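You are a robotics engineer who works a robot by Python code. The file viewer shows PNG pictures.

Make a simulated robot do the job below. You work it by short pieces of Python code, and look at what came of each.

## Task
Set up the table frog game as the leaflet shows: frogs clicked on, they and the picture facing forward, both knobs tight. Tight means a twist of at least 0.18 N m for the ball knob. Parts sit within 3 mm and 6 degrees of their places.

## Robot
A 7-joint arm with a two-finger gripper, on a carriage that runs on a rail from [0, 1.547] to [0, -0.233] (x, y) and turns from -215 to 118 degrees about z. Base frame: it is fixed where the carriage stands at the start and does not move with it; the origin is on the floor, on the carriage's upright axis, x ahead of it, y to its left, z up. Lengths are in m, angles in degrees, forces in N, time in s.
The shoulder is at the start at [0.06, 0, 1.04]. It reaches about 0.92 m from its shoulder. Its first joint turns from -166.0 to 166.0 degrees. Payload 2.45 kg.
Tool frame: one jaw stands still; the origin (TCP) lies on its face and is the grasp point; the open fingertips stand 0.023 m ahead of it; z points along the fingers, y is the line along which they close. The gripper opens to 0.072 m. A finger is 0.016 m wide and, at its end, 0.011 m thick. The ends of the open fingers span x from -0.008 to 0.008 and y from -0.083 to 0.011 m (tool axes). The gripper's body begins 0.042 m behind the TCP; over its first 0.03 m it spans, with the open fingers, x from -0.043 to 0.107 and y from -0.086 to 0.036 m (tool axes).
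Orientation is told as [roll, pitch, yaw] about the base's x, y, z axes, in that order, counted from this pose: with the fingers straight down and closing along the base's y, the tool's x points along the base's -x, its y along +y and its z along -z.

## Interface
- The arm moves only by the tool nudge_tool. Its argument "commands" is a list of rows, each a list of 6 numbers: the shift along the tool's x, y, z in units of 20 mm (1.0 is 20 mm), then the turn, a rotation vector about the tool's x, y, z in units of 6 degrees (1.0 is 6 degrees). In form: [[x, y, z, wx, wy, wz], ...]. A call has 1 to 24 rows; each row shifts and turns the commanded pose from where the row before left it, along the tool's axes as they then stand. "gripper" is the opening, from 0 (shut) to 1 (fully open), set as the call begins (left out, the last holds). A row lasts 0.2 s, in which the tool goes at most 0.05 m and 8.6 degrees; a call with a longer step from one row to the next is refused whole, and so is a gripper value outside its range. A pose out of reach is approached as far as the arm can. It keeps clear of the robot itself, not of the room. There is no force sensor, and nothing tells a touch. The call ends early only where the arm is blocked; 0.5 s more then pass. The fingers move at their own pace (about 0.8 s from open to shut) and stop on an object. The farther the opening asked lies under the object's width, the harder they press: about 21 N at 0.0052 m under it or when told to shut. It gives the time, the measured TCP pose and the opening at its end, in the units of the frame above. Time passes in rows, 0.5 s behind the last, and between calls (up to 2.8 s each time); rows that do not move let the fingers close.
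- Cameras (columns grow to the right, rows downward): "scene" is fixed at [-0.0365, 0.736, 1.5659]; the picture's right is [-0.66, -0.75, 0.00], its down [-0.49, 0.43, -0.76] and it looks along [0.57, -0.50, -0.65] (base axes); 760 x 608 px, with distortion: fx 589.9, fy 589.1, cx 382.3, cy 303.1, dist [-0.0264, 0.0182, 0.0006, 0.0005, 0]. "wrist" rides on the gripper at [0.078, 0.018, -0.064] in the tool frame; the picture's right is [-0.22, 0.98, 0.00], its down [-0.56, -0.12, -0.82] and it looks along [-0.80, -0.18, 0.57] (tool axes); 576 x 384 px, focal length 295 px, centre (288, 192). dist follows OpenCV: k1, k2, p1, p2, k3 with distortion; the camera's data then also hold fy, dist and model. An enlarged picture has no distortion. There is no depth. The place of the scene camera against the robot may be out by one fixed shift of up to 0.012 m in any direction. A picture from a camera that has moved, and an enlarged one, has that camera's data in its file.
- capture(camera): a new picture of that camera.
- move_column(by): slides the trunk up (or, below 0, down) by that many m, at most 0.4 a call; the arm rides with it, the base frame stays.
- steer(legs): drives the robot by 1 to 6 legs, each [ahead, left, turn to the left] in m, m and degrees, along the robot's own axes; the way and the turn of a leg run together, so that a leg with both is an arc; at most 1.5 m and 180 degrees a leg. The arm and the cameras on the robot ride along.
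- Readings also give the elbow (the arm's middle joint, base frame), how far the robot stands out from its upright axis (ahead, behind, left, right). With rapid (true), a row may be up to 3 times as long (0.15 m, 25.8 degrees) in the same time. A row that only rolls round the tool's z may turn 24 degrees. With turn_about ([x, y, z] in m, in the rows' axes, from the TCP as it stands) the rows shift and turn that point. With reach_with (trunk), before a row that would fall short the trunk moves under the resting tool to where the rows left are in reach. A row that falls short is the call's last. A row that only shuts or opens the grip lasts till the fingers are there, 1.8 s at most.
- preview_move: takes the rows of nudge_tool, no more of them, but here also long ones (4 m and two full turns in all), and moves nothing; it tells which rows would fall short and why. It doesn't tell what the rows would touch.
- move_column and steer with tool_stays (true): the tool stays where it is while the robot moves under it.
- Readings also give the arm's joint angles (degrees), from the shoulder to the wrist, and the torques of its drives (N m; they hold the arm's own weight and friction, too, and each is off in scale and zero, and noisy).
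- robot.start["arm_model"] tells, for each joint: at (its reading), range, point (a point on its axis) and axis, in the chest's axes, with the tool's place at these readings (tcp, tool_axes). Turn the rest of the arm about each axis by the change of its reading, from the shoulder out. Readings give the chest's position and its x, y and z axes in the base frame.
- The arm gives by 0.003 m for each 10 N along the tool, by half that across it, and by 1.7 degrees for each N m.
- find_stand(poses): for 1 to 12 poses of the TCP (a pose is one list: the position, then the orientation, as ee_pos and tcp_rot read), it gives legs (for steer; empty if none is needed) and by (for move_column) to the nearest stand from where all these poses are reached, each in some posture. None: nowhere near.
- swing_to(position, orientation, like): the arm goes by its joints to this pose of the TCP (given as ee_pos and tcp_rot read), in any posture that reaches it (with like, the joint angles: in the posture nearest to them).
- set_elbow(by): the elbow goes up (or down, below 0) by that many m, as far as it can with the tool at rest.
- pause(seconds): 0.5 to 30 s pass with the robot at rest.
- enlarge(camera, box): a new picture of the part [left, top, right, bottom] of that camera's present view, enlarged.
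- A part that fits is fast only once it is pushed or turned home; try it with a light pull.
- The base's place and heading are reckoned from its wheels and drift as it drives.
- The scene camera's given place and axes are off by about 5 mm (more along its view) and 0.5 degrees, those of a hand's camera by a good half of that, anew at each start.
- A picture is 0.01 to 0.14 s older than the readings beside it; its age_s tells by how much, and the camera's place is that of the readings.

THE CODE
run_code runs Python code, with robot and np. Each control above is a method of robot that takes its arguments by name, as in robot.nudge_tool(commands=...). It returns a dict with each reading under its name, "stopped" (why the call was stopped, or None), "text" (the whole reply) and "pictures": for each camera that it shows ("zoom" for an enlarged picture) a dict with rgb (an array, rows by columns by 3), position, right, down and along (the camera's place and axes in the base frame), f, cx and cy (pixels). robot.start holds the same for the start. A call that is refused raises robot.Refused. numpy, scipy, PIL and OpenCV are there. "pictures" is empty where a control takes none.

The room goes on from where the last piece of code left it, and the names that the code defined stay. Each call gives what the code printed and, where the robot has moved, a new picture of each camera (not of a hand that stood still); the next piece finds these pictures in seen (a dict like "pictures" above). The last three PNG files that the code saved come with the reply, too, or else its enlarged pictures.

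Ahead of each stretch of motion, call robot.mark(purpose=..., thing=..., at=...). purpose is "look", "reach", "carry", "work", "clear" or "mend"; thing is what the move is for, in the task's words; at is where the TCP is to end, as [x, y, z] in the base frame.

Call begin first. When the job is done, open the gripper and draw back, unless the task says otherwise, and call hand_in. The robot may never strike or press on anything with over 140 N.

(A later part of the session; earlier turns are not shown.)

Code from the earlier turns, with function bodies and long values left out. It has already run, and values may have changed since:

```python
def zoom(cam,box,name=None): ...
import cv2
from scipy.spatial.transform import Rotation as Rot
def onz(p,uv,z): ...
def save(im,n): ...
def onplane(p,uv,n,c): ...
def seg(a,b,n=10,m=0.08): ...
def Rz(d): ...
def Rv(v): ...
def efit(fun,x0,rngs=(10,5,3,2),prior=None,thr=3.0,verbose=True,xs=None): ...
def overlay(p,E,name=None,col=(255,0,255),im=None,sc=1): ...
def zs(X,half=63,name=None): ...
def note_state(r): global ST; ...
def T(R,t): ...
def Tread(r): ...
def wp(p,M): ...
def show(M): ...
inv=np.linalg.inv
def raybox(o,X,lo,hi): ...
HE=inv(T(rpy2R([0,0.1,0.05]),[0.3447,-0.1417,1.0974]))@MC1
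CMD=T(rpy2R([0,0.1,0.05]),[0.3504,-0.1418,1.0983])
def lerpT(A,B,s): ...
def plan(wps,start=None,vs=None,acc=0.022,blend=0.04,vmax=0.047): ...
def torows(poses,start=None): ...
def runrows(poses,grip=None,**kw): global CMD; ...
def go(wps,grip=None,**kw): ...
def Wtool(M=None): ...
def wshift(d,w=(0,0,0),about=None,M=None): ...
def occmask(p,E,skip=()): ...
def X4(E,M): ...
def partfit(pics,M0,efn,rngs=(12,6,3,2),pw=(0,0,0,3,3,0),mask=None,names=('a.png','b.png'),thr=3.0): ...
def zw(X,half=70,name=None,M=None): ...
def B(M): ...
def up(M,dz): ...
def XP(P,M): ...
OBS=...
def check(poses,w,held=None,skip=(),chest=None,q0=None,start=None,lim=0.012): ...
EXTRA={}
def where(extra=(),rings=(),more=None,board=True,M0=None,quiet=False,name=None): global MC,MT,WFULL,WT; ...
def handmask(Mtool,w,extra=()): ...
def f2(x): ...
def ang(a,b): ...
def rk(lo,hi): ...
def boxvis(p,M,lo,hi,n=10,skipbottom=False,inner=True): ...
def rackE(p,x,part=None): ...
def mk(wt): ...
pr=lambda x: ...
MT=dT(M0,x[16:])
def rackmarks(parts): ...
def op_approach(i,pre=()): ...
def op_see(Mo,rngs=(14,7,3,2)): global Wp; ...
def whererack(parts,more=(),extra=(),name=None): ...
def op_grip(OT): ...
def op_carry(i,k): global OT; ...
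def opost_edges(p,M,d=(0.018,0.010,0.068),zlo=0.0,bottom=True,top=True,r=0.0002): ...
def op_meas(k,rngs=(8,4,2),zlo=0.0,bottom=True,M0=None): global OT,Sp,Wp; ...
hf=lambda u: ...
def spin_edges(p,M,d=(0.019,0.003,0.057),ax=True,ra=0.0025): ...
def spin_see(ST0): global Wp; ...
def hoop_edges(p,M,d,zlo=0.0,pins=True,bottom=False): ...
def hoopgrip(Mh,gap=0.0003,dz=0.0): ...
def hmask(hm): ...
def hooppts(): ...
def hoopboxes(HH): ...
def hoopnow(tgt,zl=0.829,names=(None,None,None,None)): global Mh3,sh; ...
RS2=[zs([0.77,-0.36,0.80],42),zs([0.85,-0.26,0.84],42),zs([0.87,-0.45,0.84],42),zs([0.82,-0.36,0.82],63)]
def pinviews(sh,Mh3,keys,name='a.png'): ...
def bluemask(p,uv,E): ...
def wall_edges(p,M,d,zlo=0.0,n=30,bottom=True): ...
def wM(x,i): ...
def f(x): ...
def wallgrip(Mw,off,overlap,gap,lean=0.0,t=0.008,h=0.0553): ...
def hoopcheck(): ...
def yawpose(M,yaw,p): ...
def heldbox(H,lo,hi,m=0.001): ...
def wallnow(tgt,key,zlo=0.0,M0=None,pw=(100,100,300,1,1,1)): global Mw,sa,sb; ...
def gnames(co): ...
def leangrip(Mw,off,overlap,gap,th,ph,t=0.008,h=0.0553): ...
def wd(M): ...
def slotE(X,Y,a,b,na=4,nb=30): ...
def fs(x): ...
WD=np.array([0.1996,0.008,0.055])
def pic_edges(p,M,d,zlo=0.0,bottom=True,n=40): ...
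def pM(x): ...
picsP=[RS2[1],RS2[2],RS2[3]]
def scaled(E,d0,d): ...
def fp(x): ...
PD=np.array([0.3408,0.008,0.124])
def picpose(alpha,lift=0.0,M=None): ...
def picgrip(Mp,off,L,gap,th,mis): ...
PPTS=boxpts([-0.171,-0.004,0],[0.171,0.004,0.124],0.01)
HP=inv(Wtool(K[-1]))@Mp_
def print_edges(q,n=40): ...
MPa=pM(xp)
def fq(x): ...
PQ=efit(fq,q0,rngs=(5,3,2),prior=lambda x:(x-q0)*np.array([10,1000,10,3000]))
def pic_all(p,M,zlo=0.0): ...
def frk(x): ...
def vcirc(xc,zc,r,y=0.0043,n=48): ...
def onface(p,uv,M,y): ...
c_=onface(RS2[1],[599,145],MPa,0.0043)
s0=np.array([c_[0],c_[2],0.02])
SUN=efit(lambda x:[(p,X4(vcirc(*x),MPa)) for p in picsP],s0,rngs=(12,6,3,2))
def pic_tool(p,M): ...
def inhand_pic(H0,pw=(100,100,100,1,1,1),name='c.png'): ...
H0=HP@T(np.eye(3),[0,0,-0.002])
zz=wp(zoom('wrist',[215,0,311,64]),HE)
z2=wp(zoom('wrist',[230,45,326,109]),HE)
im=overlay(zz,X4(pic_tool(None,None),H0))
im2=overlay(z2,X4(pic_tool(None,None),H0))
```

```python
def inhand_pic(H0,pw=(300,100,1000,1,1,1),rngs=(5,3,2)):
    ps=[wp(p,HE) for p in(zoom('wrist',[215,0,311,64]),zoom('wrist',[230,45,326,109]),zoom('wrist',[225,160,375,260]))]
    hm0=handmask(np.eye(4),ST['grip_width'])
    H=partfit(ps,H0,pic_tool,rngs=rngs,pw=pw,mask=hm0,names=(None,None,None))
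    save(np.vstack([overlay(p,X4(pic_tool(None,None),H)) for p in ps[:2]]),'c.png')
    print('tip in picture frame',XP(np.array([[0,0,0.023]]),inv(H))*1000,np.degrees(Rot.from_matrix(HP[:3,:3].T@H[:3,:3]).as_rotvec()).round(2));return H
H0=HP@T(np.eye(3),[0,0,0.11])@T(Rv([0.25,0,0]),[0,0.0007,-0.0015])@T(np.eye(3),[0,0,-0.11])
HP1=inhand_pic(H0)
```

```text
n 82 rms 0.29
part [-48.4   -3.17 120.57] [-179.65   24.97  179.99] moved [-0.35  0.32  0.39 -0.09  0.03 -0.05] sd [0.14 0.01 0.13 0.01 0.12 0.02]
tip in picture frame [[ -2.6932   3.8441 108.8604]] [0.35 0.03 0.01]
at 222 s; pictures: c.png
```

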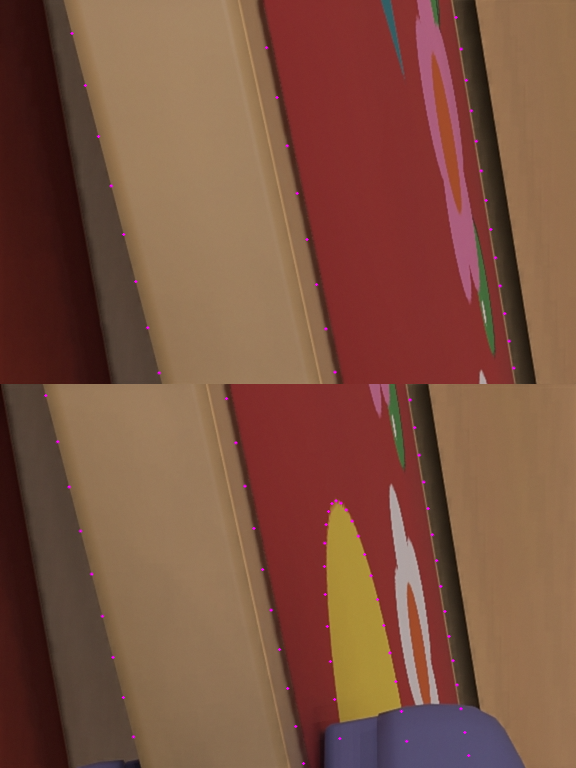

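```python
HP=HP1.copy()
OBS.pop('pic')
PT_=T(Rz(90),[0.700,0.0462,0.953])
DY=0.27
Gh=B(wshift([0,-DY,0.045],M=PT_)@inv(HP));print(show(Gh),wd(Gh))
m1=T(lerpT(CMD,Gh,0.5)[:3,:3],[0.765,-0.345,1.07])
P=plan([m1,Gh],vs=[0.035,0.035],blend=0.07,acc=0.015)
m=check(P,0.008,held=XP(PPTS,HP),lim=0.04)
print([round(wd(M),3) for M in P])
print(robot.preview_move(commands=torows(P))['text'][:300])
```

```text
[ 700.83 -216.78 1127.71   -0.39   24.97   89.83] 0.6927270828961064
11 rows; ik err 0.0000 q end [  -5.   46.    9.   51.  -65.  107. -111.] min q4 35 min|q6| 72 q7 range -111.0 -103.0
  close: [(('held', 'studR'), np.float64(14.8), 8), (('held', 'rack'), np.float64(20.6), 0), (('held', 'postR'), np.float64(24.6), 7), (('held', 'table'), np.float64(37.7), 0), (('body', 'wall'), np.float64(39.6), 0)]
[np.float64(0.72), np.float64(0.716), np.float64(0.712), np.float64(0.709), np.float64(0.706), np.float64(0.702), np.float64(0.699), np.float64(0.695), np.float64(0.693), np.float64(0.693), np.float64(0.693)]
every row is in reach
at 222 s; pictures: scene, wrist
```

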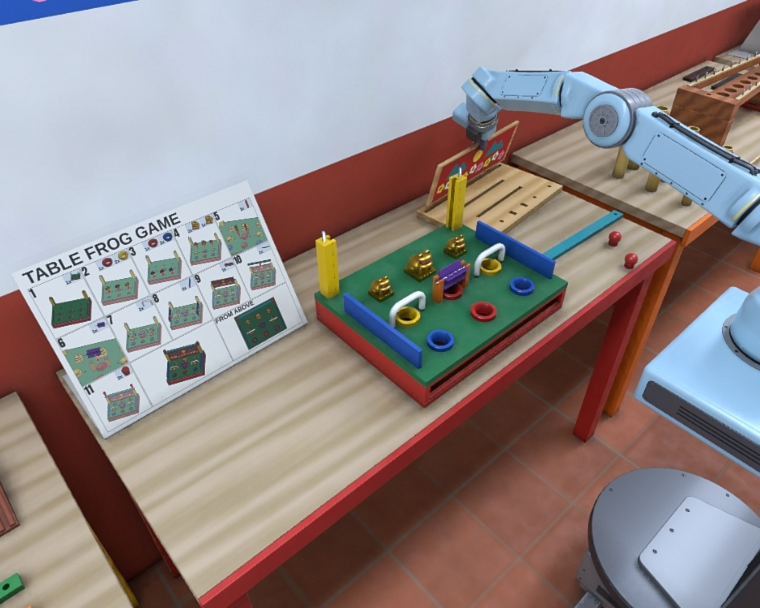

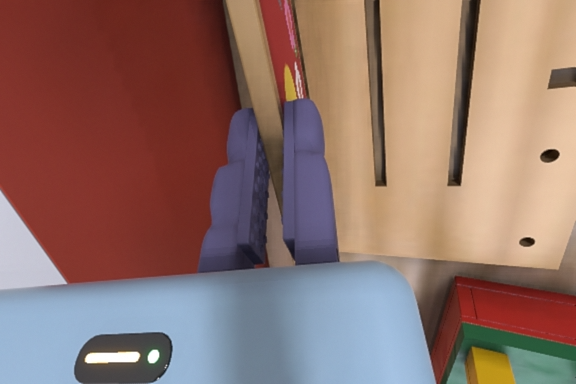

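```python
m1=T(lerpT(CMD,Gh,0.55)[:3,:3],[0.765,-0.345,1.115])
P=plan([m1,Gh],vs=[0.035,0.035],blend=0.07,acc=0.015)
m=check(P,0.008,held=XP(PPTS,HP),lim=0.03);print(max(wd(M) for M in P))
assert m>0.018 and max(wd(M) for M in P)<0.724
runrows(P)
HP2=inhand_pic(HP)
sb=zs([0.70,-0.2,1.03],110,'b.png')
```

```text
12 rows; ik err 0.0000 q end [  -4.   46.    9.   51.  -65.  107. -111.] min q4 34 min|q6| 72 q7 range -118.0 -104.0
  close: [(('held', 'rack'), np.float64(20.5), 0), (('held', 'studR'), np.float64(22.5), 10)]
0.7209338652679225
t 225.3 p [0.6999, -0.2159, 1.1264] rpy [-0.7, 24.9, 89.8] w 0.0077 q [-5.8, 45.8, 5.4, 52.0, -61.5, 104.7, -110.4] stop None
  rows 12 read-cmd mm [-0.9  0.9 -1.3] deg [ 0.07 -0.28  0.1 ] tq [-0.59, -24.07, 0.21, -7.99, -0.39, -0.4, 0.0]
n 80 rms 0.31
part [-48.12  -3.74 120.81] [-179.88   24.75 -179.94] moved [ 0.29 -0.56  0.24  0.21  0.22  0.17] sd [0.16 0.01 0.14 0.02 0.13 0.03]
tip in picture frame [[ -2.7511   3.9091 108.9619]] [-0.26  0.22 -0.06]
at 225 s; pictures: scene, wrist, c.png, b.png
```

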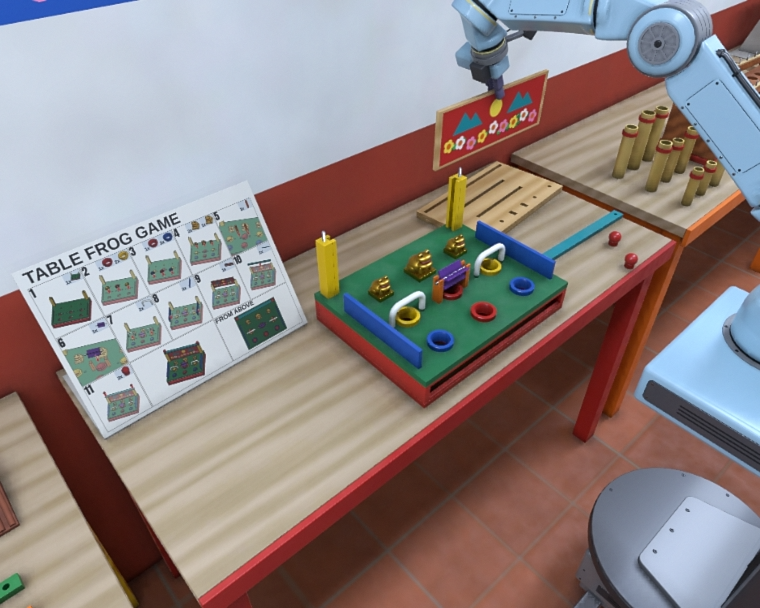

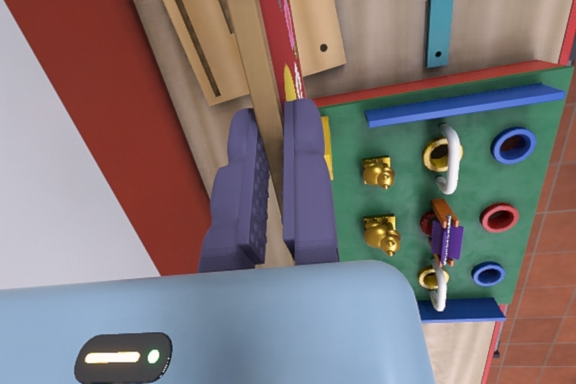

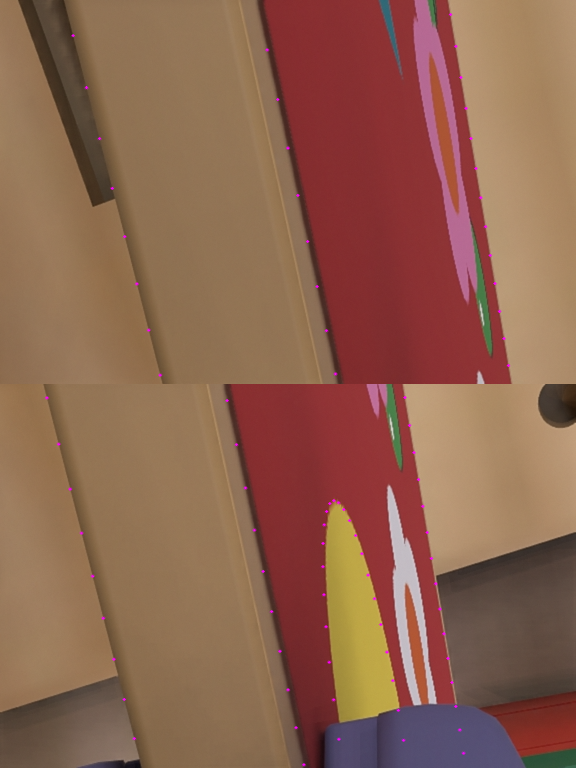

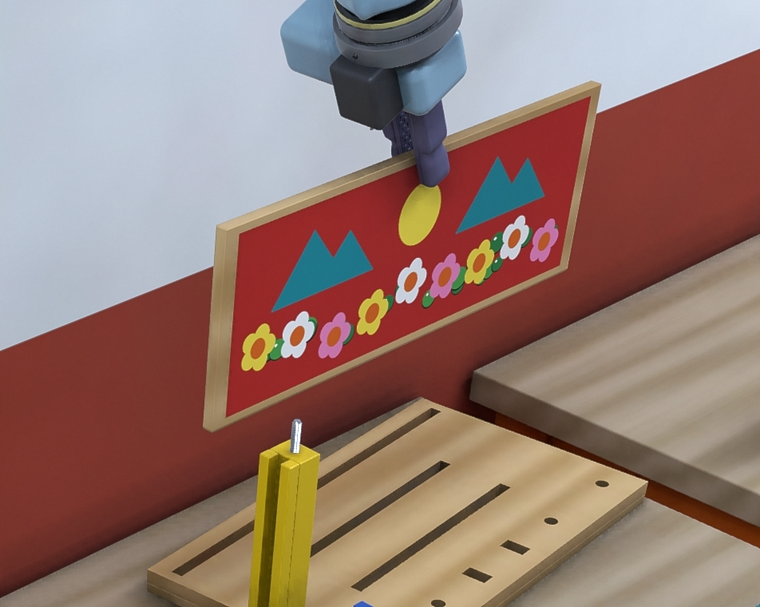

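```python
HP=HP2.copy()
PB=[heldbox(HP,[x-0.0215,-0.004,0],[x+0.0215,0.004,0.124]) for x in np.linspace(-0.15,0.15,8)]
EXTRA['wallL']=lambda p:X4(wall_edges(p,T(np.eye(3),[0.539,0.231,0.8152]),WD,zlo=0.015,bottom=False),T(np.eye(3),[0.539,0.231,0.8152]))
where(extra=PB,name='c.png')
BARV=[zw([0.5336,-0.19,0.7705],40)]
print(onz(BARV[0],[288,192],0.7705))
S_bar=[zs([0.532,-0.21,0.77],30),zs([0.527,-0.53,0.77],30),zs([0.4663,-0.4392,0.775],20),zs([0.395,-0.385,0.775],20)]
p0=Tread(ST);c0=np.array(ST['chest position'])
r=note_state(robot.steer(legs=[[0,DY,0]]))
print(r['text'][:900])
```

```text
n 701 rms 0.36
tool W [ 695.3  -216.16 1124.55   -0.56   25.08   89.96] true-cmd [-0.73  0.62 -3.16] [-0.11 -0.16  0.21] sd [0.06 0.05 0.11 0.01 0.01 0.01]
[ 0.5331 -0.1901  0.7705]
t 227.4 p [0.6997, 0.0588, 1.1263] rpy [-0.4, 25.3, 89.7] w 0.0077 q [-5.9, 45.9, 5.1, 51.7, -61.9, 105.3, -110.9] stop None
clock: 227.4
ee_pos: [0.6997, 0.0588, 1.1263]
tcp_rot: [-0.4, 25.3, 89.7]
grip_width: 0.0077
joint angles: [-5.9, 45.9, 5.1, 51.7, -61.9, 105.3, -110.9]
joint torques: [-0.95, -23.31, -0.04, -8.3, -0.51, -0.22, -0.06]
elbow: [0.3747, 0.0805, 1.2951]
trunk travel left (down, up): [-0.524, 0.066]
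robot x, y, heading: [0.0019, 0.0482, -0.4]
stands out: [0.777, 0.228, 1.71, 0.49]
chest position: [0.0, 0.0477, 1.0398]
chest axes: [[1.0, -0.0028, -0.0002], [0.0028, 1.0, -0.0001], [0.0002, 0.0001, 1.0]]
at 227 s; pictures: scene, wrist, c.png
```

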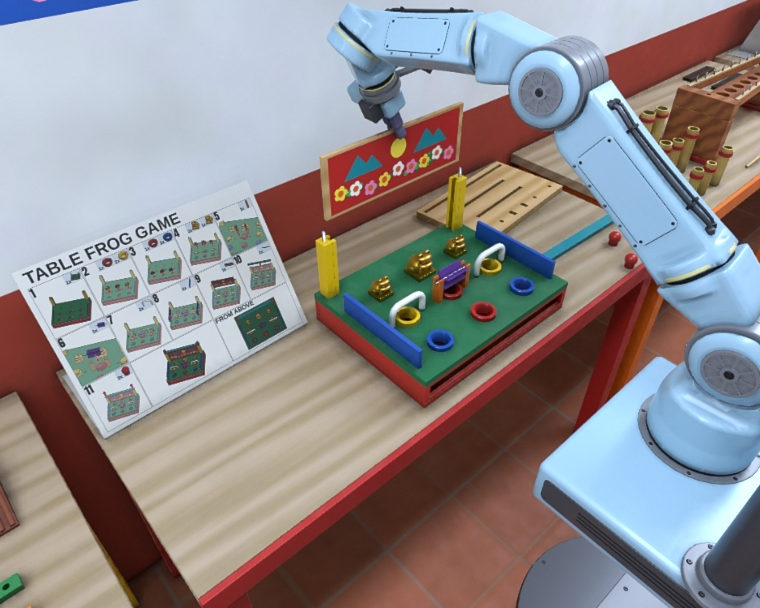

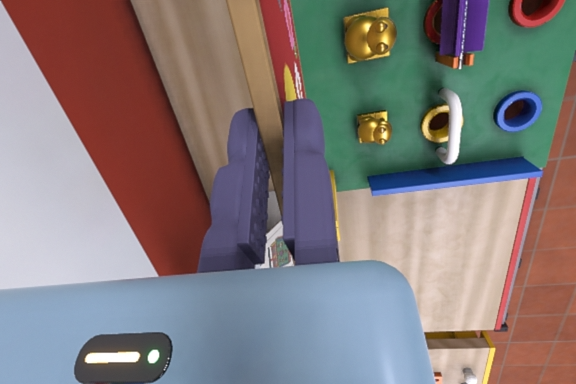

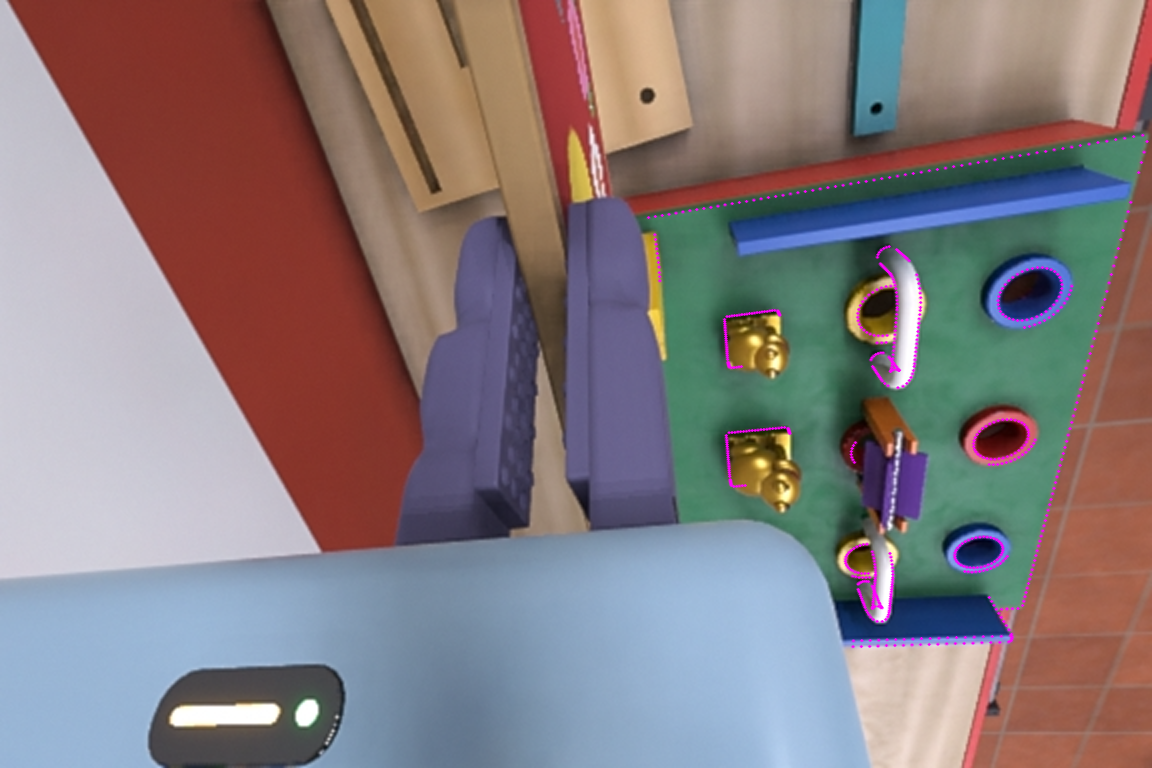

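```python
MT_old=MT.copy();dev_old=MT[:3,3]-Wtool()[:3,3];BASEN=3
CMD[:3,3]+=Tread(ST)[:3,3]-p0[:3,3]
where(extra=PB,name='c.png')
where(extra=PB,M0=MT.copy())
print('moved',(MT[:3,3]-MT_old[:3,3])*1000,np.degrees(Rot.from_matrix(MT[:3,:3]@MT_old[:3,:3].T).as_rotvec()))
HP2=inhand_pic(HP)
gl=zs([0.70,0.216,0.975],26,'a.png');gr=zs([0.70,-0.124,0.975],22,'b.png')
print(show(MT@HP2))
```

```text
n 454 rms 0.43
tool W [ 694.9    59.66 1123.71   -0.04   25.53   90.06] true-cmd [-0.93  1.75 -3.9 ] [-0.56  0.31  0.09] sd [0.09 0.24 0.13 0.05 0.02 0.01]
n 454 rms 0.43
tool W [ 694.93   59.74 1123.7    -0.04   25.54   90.07] true-cmd [-0.9   1.82 -3.91] [-0.58  0.32  0.09] sd [0.09 0.24 0.13 0.04 0.02 0.01]
moved [ -0.3743 275.8985  -0.843 ] [-0.4672  0.4747 -0.1213]
n 86 rms 0.29
part [-48.19  -3.52 120.71] [-179.81   24.8  -179.98] moved [-0.07  0.21 -0.1  -0.06 -0.05 -0.07] sd [0.14 0.01 0.13 0.01 0.12 0.03]
tip in picture frame [[ -2.7684   3.8639 108.8969]] [ 0.09 -0.05  0.03]
[698.54  51.17 994.02 179.86  -0.75 -89.94]
at 227 s; pictures: c.png, a.png, b.png
```

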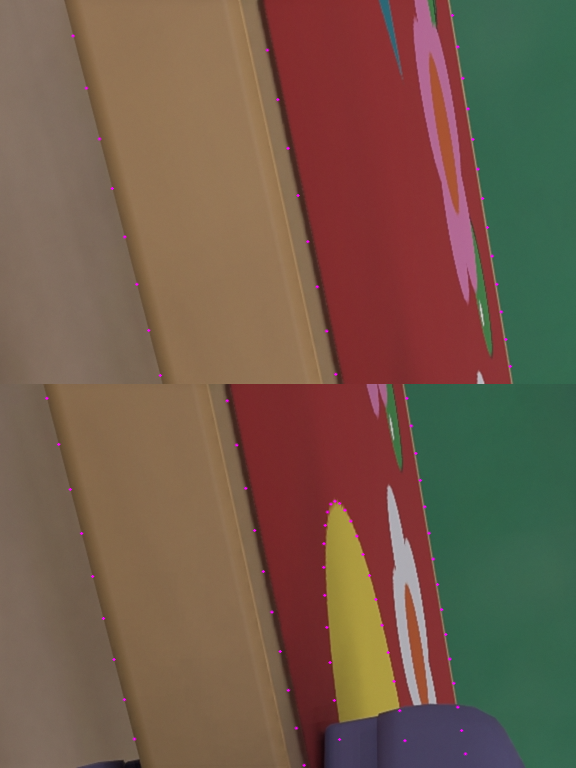

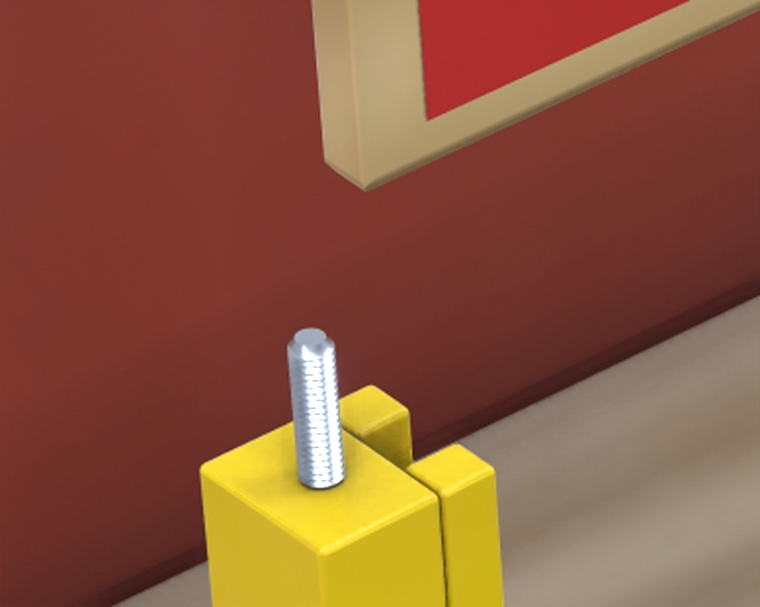

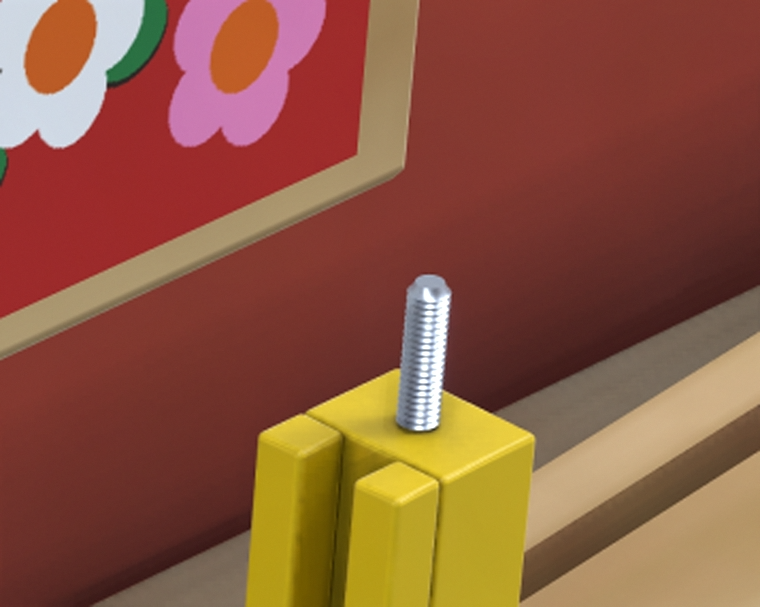

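```python
def post_top(x,s):
    xc,yb,zt=x[:3];g,dl,dc,hw=0.0046,0.009,0.019,0.013
    # yb: groove bottom; s=+1 left post
    yi=yb-s*dl;yo=yb+s*dc
    S=[([xc-hw,yo],[xc+hw,yo]),([xc-hw,yo],[xc-hw,yi]),([xc+hw,yo],[xc+hw,yi]),([xc-hw,yi],[xc-g,yi]),([xc+hw,yi],[xc+g,yi]),([xc-g,yi],[xc-g,yb]),([xc+g,yi],[xc+g,yb]),([xc-g,yb],[xc+g,yb])]
    return np.vstack([seg(a+[zt],b+[zt],8,0.15) for a,b in S])
for nm,p,uvs in(('L',gl,[(200,468),(321,554),(441,497),(496,468),(458,443),(407,470),(410,410),(371,384),(359,437),(322,479)]),('R',gr,[(535,437),(445,481),(397,368),(259,436),(297,457),(342,434),(354,482),(393,503),(399,460),(418,423)])):
    print(nm);print(np.array([onz(p,uv,0.953)[:2]*1000 for uv in uvs]).round(1).tolist())
pl=zs([0.70,0.222,0.89],50);pr=zs([0.70,-0.13,0.89],45)
hm=handmask(MT,ST['grip_width'])
sP=[gl,gr,zs([0.70,0.16,1.07],50),zs([0.70,-0.07,1.07],45)]
Mq=partfit(sP,MT@HP2,pic_all,rngs=(10,5,3,2),pw=(100,100,100,1,1,1),mask=lambda p,uv,E:hm(p,uv,E),names=('a.png','b.png',None,None))
Mq=partfit(sP,MT@HP2,pic_all,rngs=(10,5,3,2),pw=(100,100,30000,1,1,1),mask=lambda p,uv,E:hm(p,uv,E),names=(None,)*4)
```

```text
L
[[712.3, 236.3], [687.0, 236.4], [686.8, 217.6], [687.3, 208.4], [694.9, 208.6], [694.4, 217.1], [704.9, 208.6], [712.9, 208.7], [704.4, 217.1], [700.0, 226.3]]
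R
[[687.1, -143.7], [687.0, -125.7], [712.8, -144.1], [712.3, -116.2], [704.8, -115.7], [705.1, -124.9], [695.0, -116.4], [687.6, -116.1], [695.1, -125.3], [700.3, -134.8]]
n 262 rms 0.31
part [700.82  47.82 994.38] [-0.5   0.4  89.77] moved [ 2.28 -3.35  0.36  0.34 -0.64 -0.28] sd [0.1  0.1  0.07 0.01 0.01 0.01]
n 262 rms 0.32
part [701.28  47.36 994.02] [-0.45  0.43 89.74] moved [ 2.74 -3.81  0.    0.32 -0.6  -0.32] sd [0.02 0.02 0.01 0.   0.01 0.  ]
at 227 s; pictures: a.png, b.png
```

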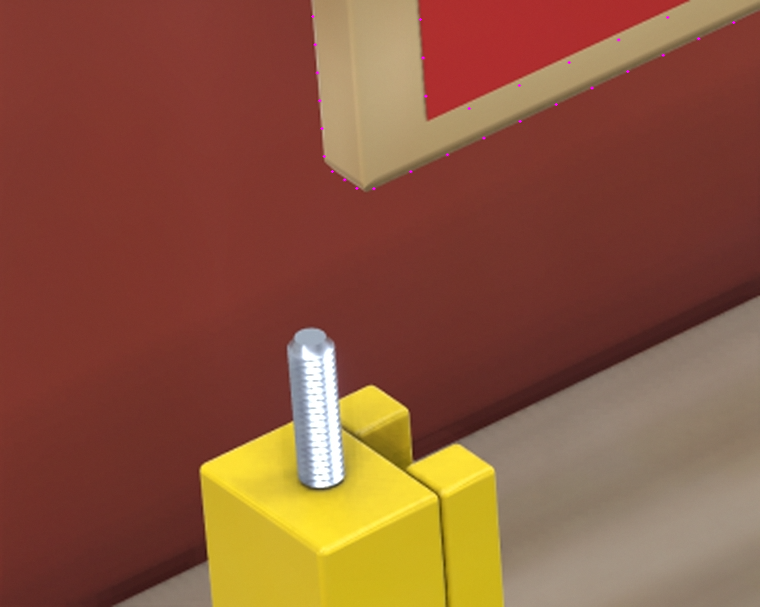

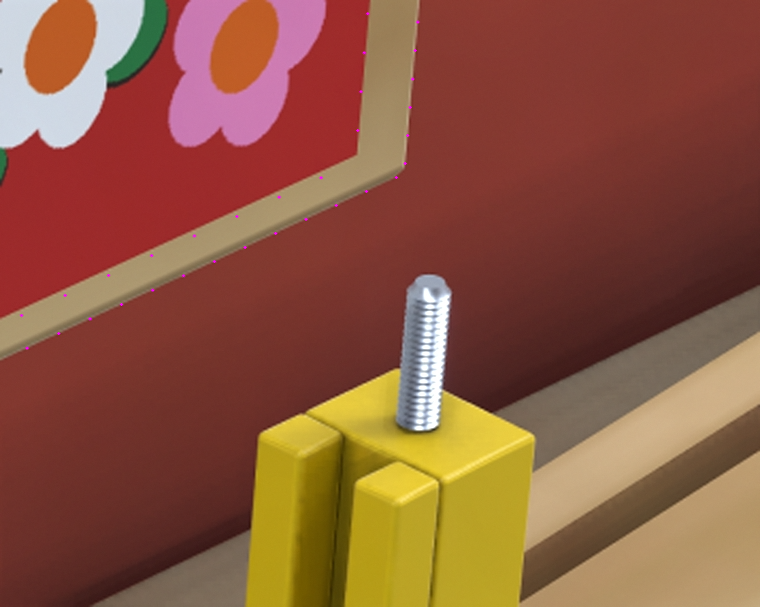

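```python
PT_=T(Rz(90.05),[0.69985,0.0460,0.953])
# print's lower margin
Mfix=Mq.copy()
r_=efit(lambda x:[(p,X4(seg([-0.158,PQ[3],x[0]],[0.158,PQ[3],x[0]],120,0.01),Mfix)) for p in(gl,gr)],np.array([0.0065]),rngs=(10,5,3));print(r_*1000)
PQ[1]=r_[0]
Me=T(Rot.from_euler('xyz',[-0.15,0.58,89.9],degrees=True).as_matrix(),[0.6992,0.0497,0.9955])
c=Me[:3,3]-MT[:3,3]+CMD[:3,3]
w=np.degrees(Rot.from_matrix(PT_[:3,:3]@Me[:3,:3].T).as_rotvec());print(w)
A=wshift(PT_[:3,3]+[0,0,0.0045]-Me[:3,3],w,about=c)
go([up(A,0.02),A],vs=[0.015,0.01],blend=0.01)
def picnow(z0=None,names=('a.png','b.png')):
    global gl,gr,Mq,HP2,Mpred
    where(extra=PB,quiet=True);HP2=inhand_pic(HP2);Mpred=MT@HP2
    print('pred',(Mpred[:3,3]*1000).round(2),Rot.from_matrix(Mpred[:3,:3]).as_euler('xyz',degrees=True).round(2))
    gl=zs([0.70,0.214,0.962],20);gr=zs([0.70,-0.121,0.962],17);zc=Mpred[2,3]+0.075
    sP=[gl,gr,zs([0.70,0.16,zc],50),zs([0.70,-0.07,zc],45)];hm=handmask(MT,ST['grip_width'])
    def pm(p,uv,E):
        ok=hm(p,uv,E)
        for lo,hi in(([0.686,0.208,0.829],[0.6955,0.237,0.954]),([0.686,0.2172,0.829],[0.714,0.237,0.954]),([0.696,0.222,0.95],[0.704,0.230,0.976]),([0.686,-0.145,0.829],[0.6955,-0.1155,0.954])):
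            ok&=~raybox(np.array(p['position']),E[:,:3],lo,hi)
        return ok&occmask(p,E,('postL','postR'))
    picnow.sP=sP;picnow.pm=pm
    Mq=partfit(sP,Mpred,pic_all,rngs=(14,8,5,3,2),pw=(100,100,100,1,1,1),mask=pm,names=(None,)*4)
    for p,s,n in((gl,1,names[0]),(gr,-1,names[1])):
        im=overlay(p,post_top([0.6997 if s>0 else 0.7000,0.2172 if s>0 else -0.1252,0.953],s),col=(0,0,255))
        overlay(p,X4(boxvis(p,Mq,[s*0.1704-0.02*(s>0),-0.004,0],[s*0.1704+0.02*(s<0),0.004,0.03],n=12),Mq),n,im=im)
    for M,nm in((Mpred,'wrist'),(Mq,'scene')):
        print(nm,[((XP(np.array([[s*0.1704,0,0]]),M)[0]-XP(np.array([[s*0.1704,0,0]]),PT_)[0])*1000).round(2).tolist() for s in(1,-1)])
picnow()
```

```text
n 37 rms 0.12
[6.2319]
[0.5801 0.1497 0.1492]
t 229.4 p [0.6991, 0.0524, 1.0885] rpy [-0.3, 24.5, 89.7] w 0.0077 q [-4.3, 46.4, 6.6, 57.4, -59.3, 97.8, -105.0] stop None
  rows 4 read-cmd mm [-2.5 -0.5 -1.2] deg [-0.11 -0.07 -0.31] tq [-0.58, -23.67, 0.33, -8.03, -0.4, -0.2, -0.05]
tool W [ 694.6    52.32 1086.32   -0.1    24.57   90.04] true-cmd [-2.19 -0.59 -3.39] [-0.18  0.11 -0.06] sd [0.09 0.23 0.13 0.05 0.02 0.01]
n 87 rms 0.29
part [-48.15  -3.52 120.57] [-179.83   24.82 -179.98] moved [ 0.04  0.   -0.14  0.01 -0.02  0.  ] sd [0.14 0.01 0.13 0.01 0.12 0.02]
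tip in picture frame [[ -2.7533   3.8342 108.7561]] [ 0.07 -0.07  0.04]
pred [698.34  45.99 956.66] [ 0.07 -0.25 90.07]
n 330 rms 0.26
part [701.21  43.71 956.35] [-0.47 -0.3  89.83] moved [ 2.87 -2.28 -0.31  0.04 -0.54 -0.24] sd [0.09 0.09 0.07 0.01 0.01 0.01]
wrist [[-1.57, -0.01, 4.41], [-1.46, -0.01, 2.91]]
scene [[2.01, -2.29, 4.23], [0.71, -2.29, 2.47]]
at 229 s; pictures: scene, wrist, c.png, a.png, b.png
```

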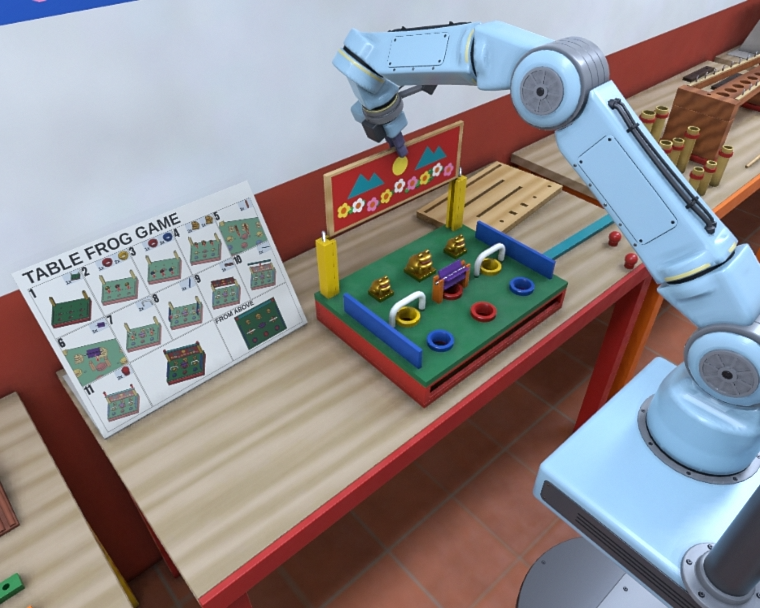

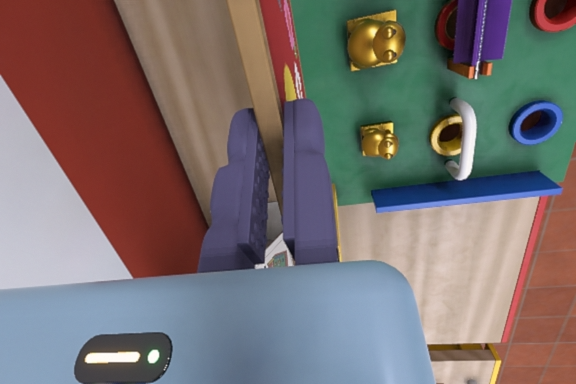

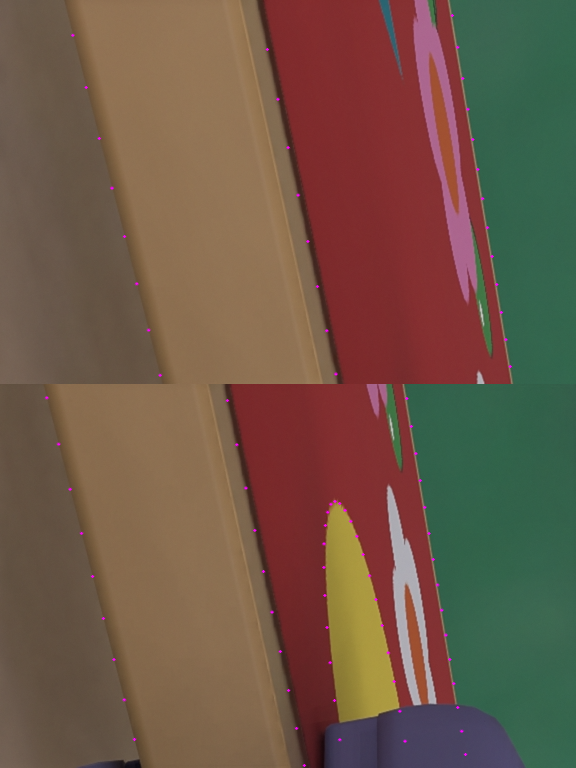

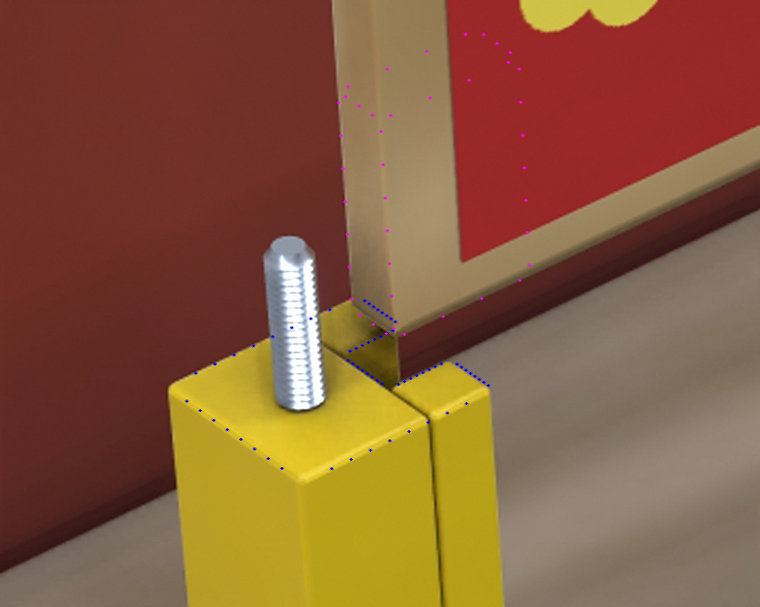

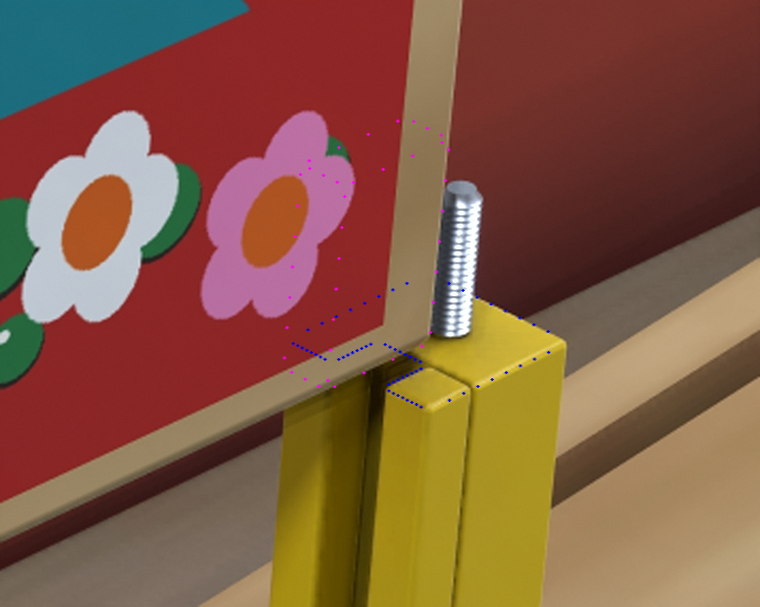

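```python
def picfuse():
    global Mq
    Mq=partfit(picnow.sP,Mpred,pic_all,rngs=(14,8,5,3,2),pw=(100,100,100,1,1,1000),mask=picnow.pm,names=(None,)*4)
    print('scene+yaw',[((XP(np.array([[s*0.1704,0,0]]),Mq)[0]-XP(np.array([[s*0.1704,0,0]]),PT_)[0])*1000).round(2).tolist() for s in(1,-1)])
    Mq=partfit(picnow.sP,Mpred,pic_all,rngs=(14,8,5,3,2),pw=(20000,10000,100,1,1,100),mask=picnow.pm,names=(None,)*4)
    print('fused',[((XP(np.array([[s*0.1704,0,0]]),Mq)[0]-XP(np.array([[s*0.1704,0,0]]),PT_)[0])*1000).round(2).tolist() for s in(1,-1)])
picfuse()
```

```text
n 328 rms 0.42
part [698.92  46.01 958.24] [-0.7  -0.48 90.07] moved [ 0.59  0.02  1.58  0.23 -0.77 -0.  ] sd [0.06 0.06 0.05 0.   0.01 0.  ]
scene+yaw [[-1.0, 0.0, 6.66], [-0.86, 0.01, 3.81]]
n 323 rms 0.43
part [698.43  46.32 958.64] [-0.72 -0.47 90.07] moved [ 0.09  0.33  1.98  0.22 -0.79 -0.  ] sd [0.02 0.02 0.02 0.01 0.01 0.  ]
fused [[-1.48, 0.32, 7.04], [-1.36, 0.33, 4.23]]
at 229 s; pictures: none, as the robot has not moved
```

```python
c=Mq[:3,3]-MT[:3,3]+CMD[:3,3]
A=wshift([0.0009,-0.0001,-0.0038],[-0.3,0.1,0.0],about=c)
runrows([lerpT(CMD,A,0.6),A])
picnow();picfuse()
```

```text
t 230.1 p [0.7014, 0.0541, 1.0845] rpy [0.1, 25.0, 89.8] w 0.0077 q [-4.6, 47.0, 6.4, 57.0, -59.6, 98.1, -105.1] stop None
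  rows 2 read-cmd mm [-1.3  0.6 -1.4] deg [-0.31  0.19 -0.38] tq [-0.87, -23.34, 0.08, -8.59, -0.45, -0.14, -0.08]
tool W [ 696.04   53.27 1082.19    0.33   24.97   90.23] true-cmd [-1.87 -0.2  -3.7 ] [-0.29  0.4  -0.05] sd [0.09 0.19 0.12 0.04 0.02 0.01]
n 87 rms 0.30
part [-48.21  -3.53 120.6 ] [-179.82   24.84 -179.98] moved [-0.06 -0.01  0.04 -0.   -0.02 -0.  ] sd [0.14 0.01 0.13 0.01 0.12 0.03]
tip in picture frame [[ -2.753    3.8498 108.8152]] [ 0.08 -0.09  0.04]
pred [698.91  46.06 952.49] [ 0.46  0.14 90.08]
n 283 rms 0.30
part [696.31  47.8  955.55] [ 0.23 -0.18 90.22] moved [-2.6   1.74  3.06  0.32 -0.23  0.14] sd [0.08 0.08 0.07 0.01 0.01 0.01]
wrist [[-1.02, 0.06, -0.91], [-0.86, 0.06, -0.11]]
scene [[-4.04, 1.8, 3.08], [-3.04, 1.8, 2.02]]
n 280 rms 0.39
part [697.64  46.45 954.47] [ 0.36 -0.08 90.08] moved [-1.27  0.38  1.98  0.22 -0.11  0.  ] sd [0.05 0.05 0.04 0.01 0.01 0.  ]
scene+yaw [[-2.29, 0.44, 1.71], [-2.13, 0.45, 1.23]]
n 327 rms 0.44
part [698.89  45.96 954.7 ] [-0.34 -0.1  90.07] moved [-0.02 -0.1   2.21  0.24 -0.8  -0.01] sd [0.02 0.02 0.02 0.01 0.01 0.  ]
fused [[-1.02, -0.04, 2.01], [-0.9, -0.04, 1.39]]
at 230 s; pictures: scene, wrist, c.png, a.png, b.png
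```

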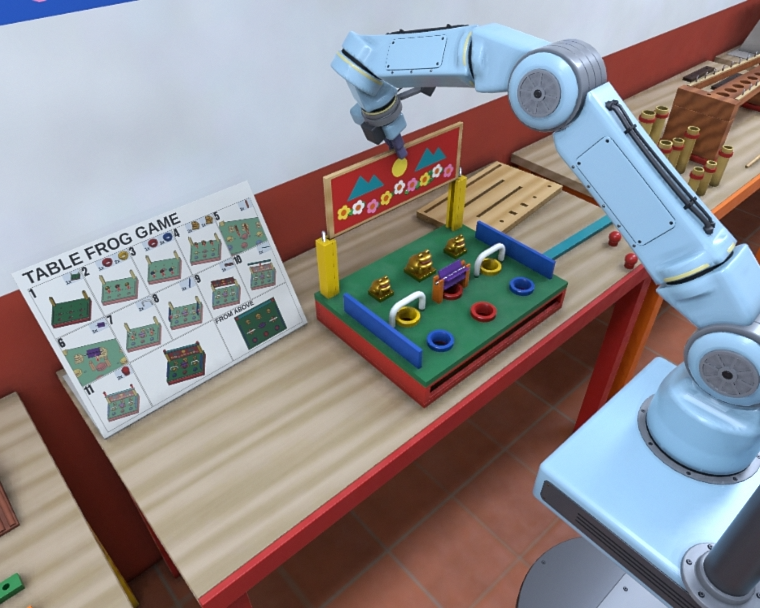

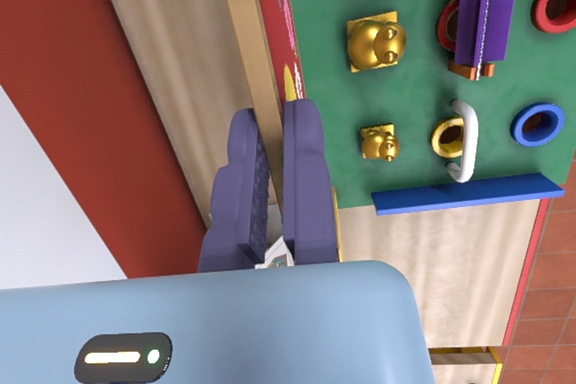

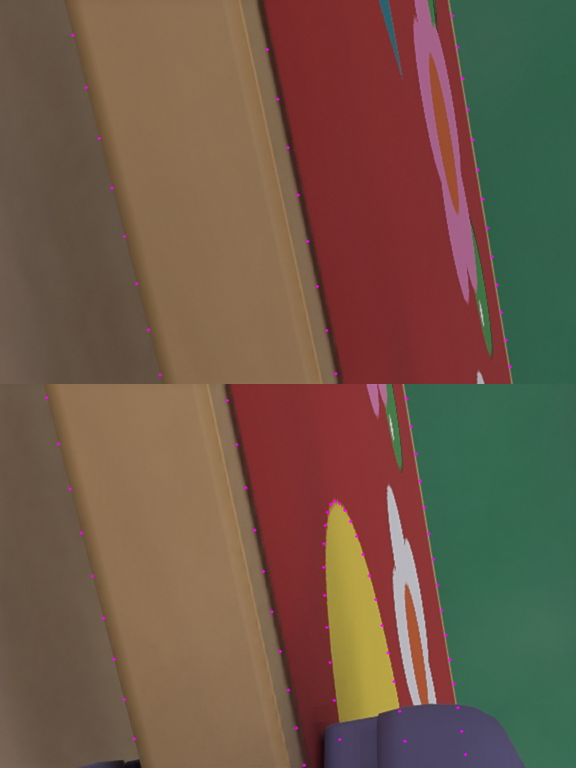

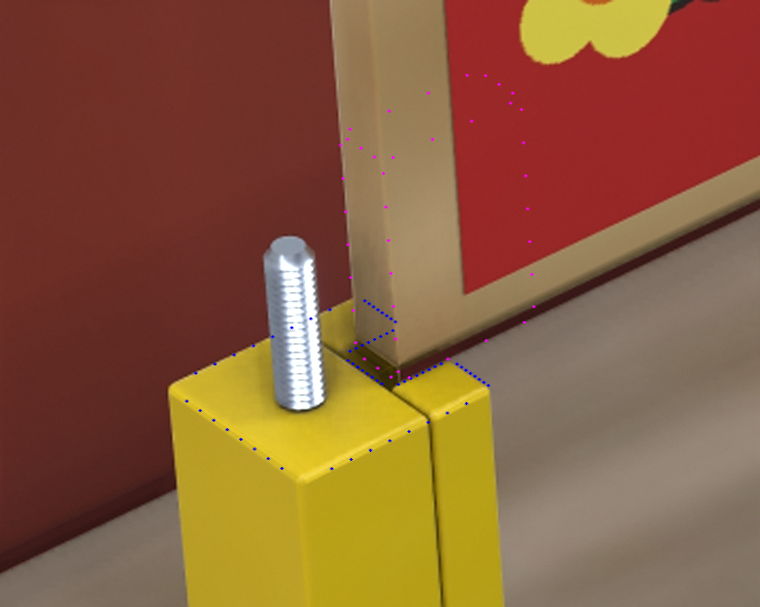

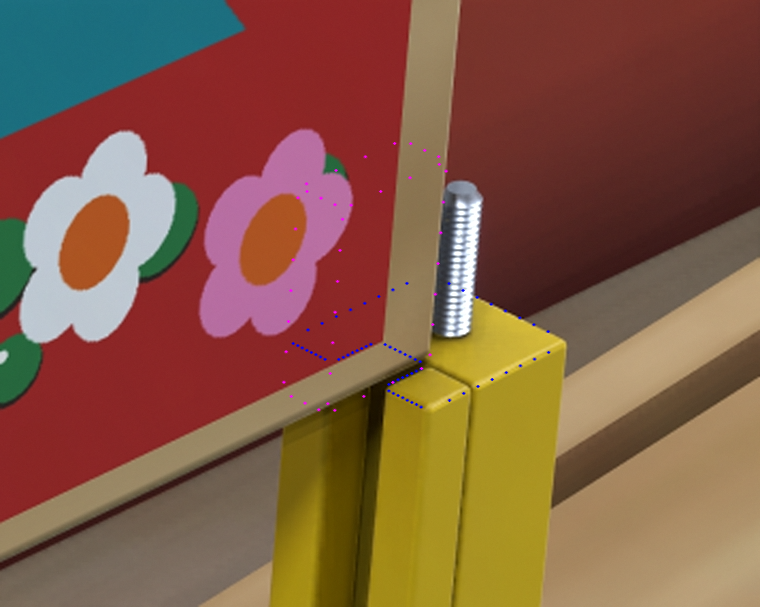

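```python
c=Mq[:3,3]-MT[:3,3]+CMD[:3,3]
A=wshift([0.0009,0.0001,-0.0002],[0,0,0.04],about=c)
runrows([A,up(A,-0.0005),up(A,-0.0025),up(A,-0.0045)])
picnow()
```

```text
t 231.1 p [0.7026, 0.0546, 1.0813] rpy [-0.1, 25.3, 89.9] w 0.0077 q [-4.7, 47.3, 6.3, 57.0, -59.7, 97.7, -104.7] stop None
  rows 4 read-cmd mm [-1.   1.   0.1] deg [-0.61  0.01 -0.24] tq [0.31, -21.84, -0.73, -7.43, -0.46, -0.19, -0.03]
tool W [ 697.11   53.89 1079.1     0.22   25.29   90.24] true-cmd [-1.7   0.32 -2.09] [-0.6   0.3  -0.03] sd [0.09 0.19 0.12 0.04 0.02 0.01]
n 87 rms 0.31
part [-47.92  -3.52 120.68] [-179.83   24.66 -180.  ] moved [ 0.29  0.01  0.08  0.01  0.18 -0.01] sd [0.15 0.01 0.13 0.01 0.12 0.03]
tip in picture frame [[ -2.7971   3.846  108.7585]] [0.08 0.09 0.05]
pred [700.19  45.68 949.5 ] [ 0.37  0.63 90.15]
n 330 rms 0.30
part [702.85  42.98 949.75] [-0.21  0.55 89.85] moved [ 2.66 -2.7   0.24  0.08 -0.59 -0.28] sd [0.09 0.09 0.07 0.01 0.01 0.01]
wrist [[0.06, -0.33, -5.37], [0.62, -0.31, -1.63]]
scene [[3.58, -3.02, -4.89], [2.42, -3.01, -1.62]]
at 231 s; pictures: scene, wrist, c.png, a.png, b.png
```

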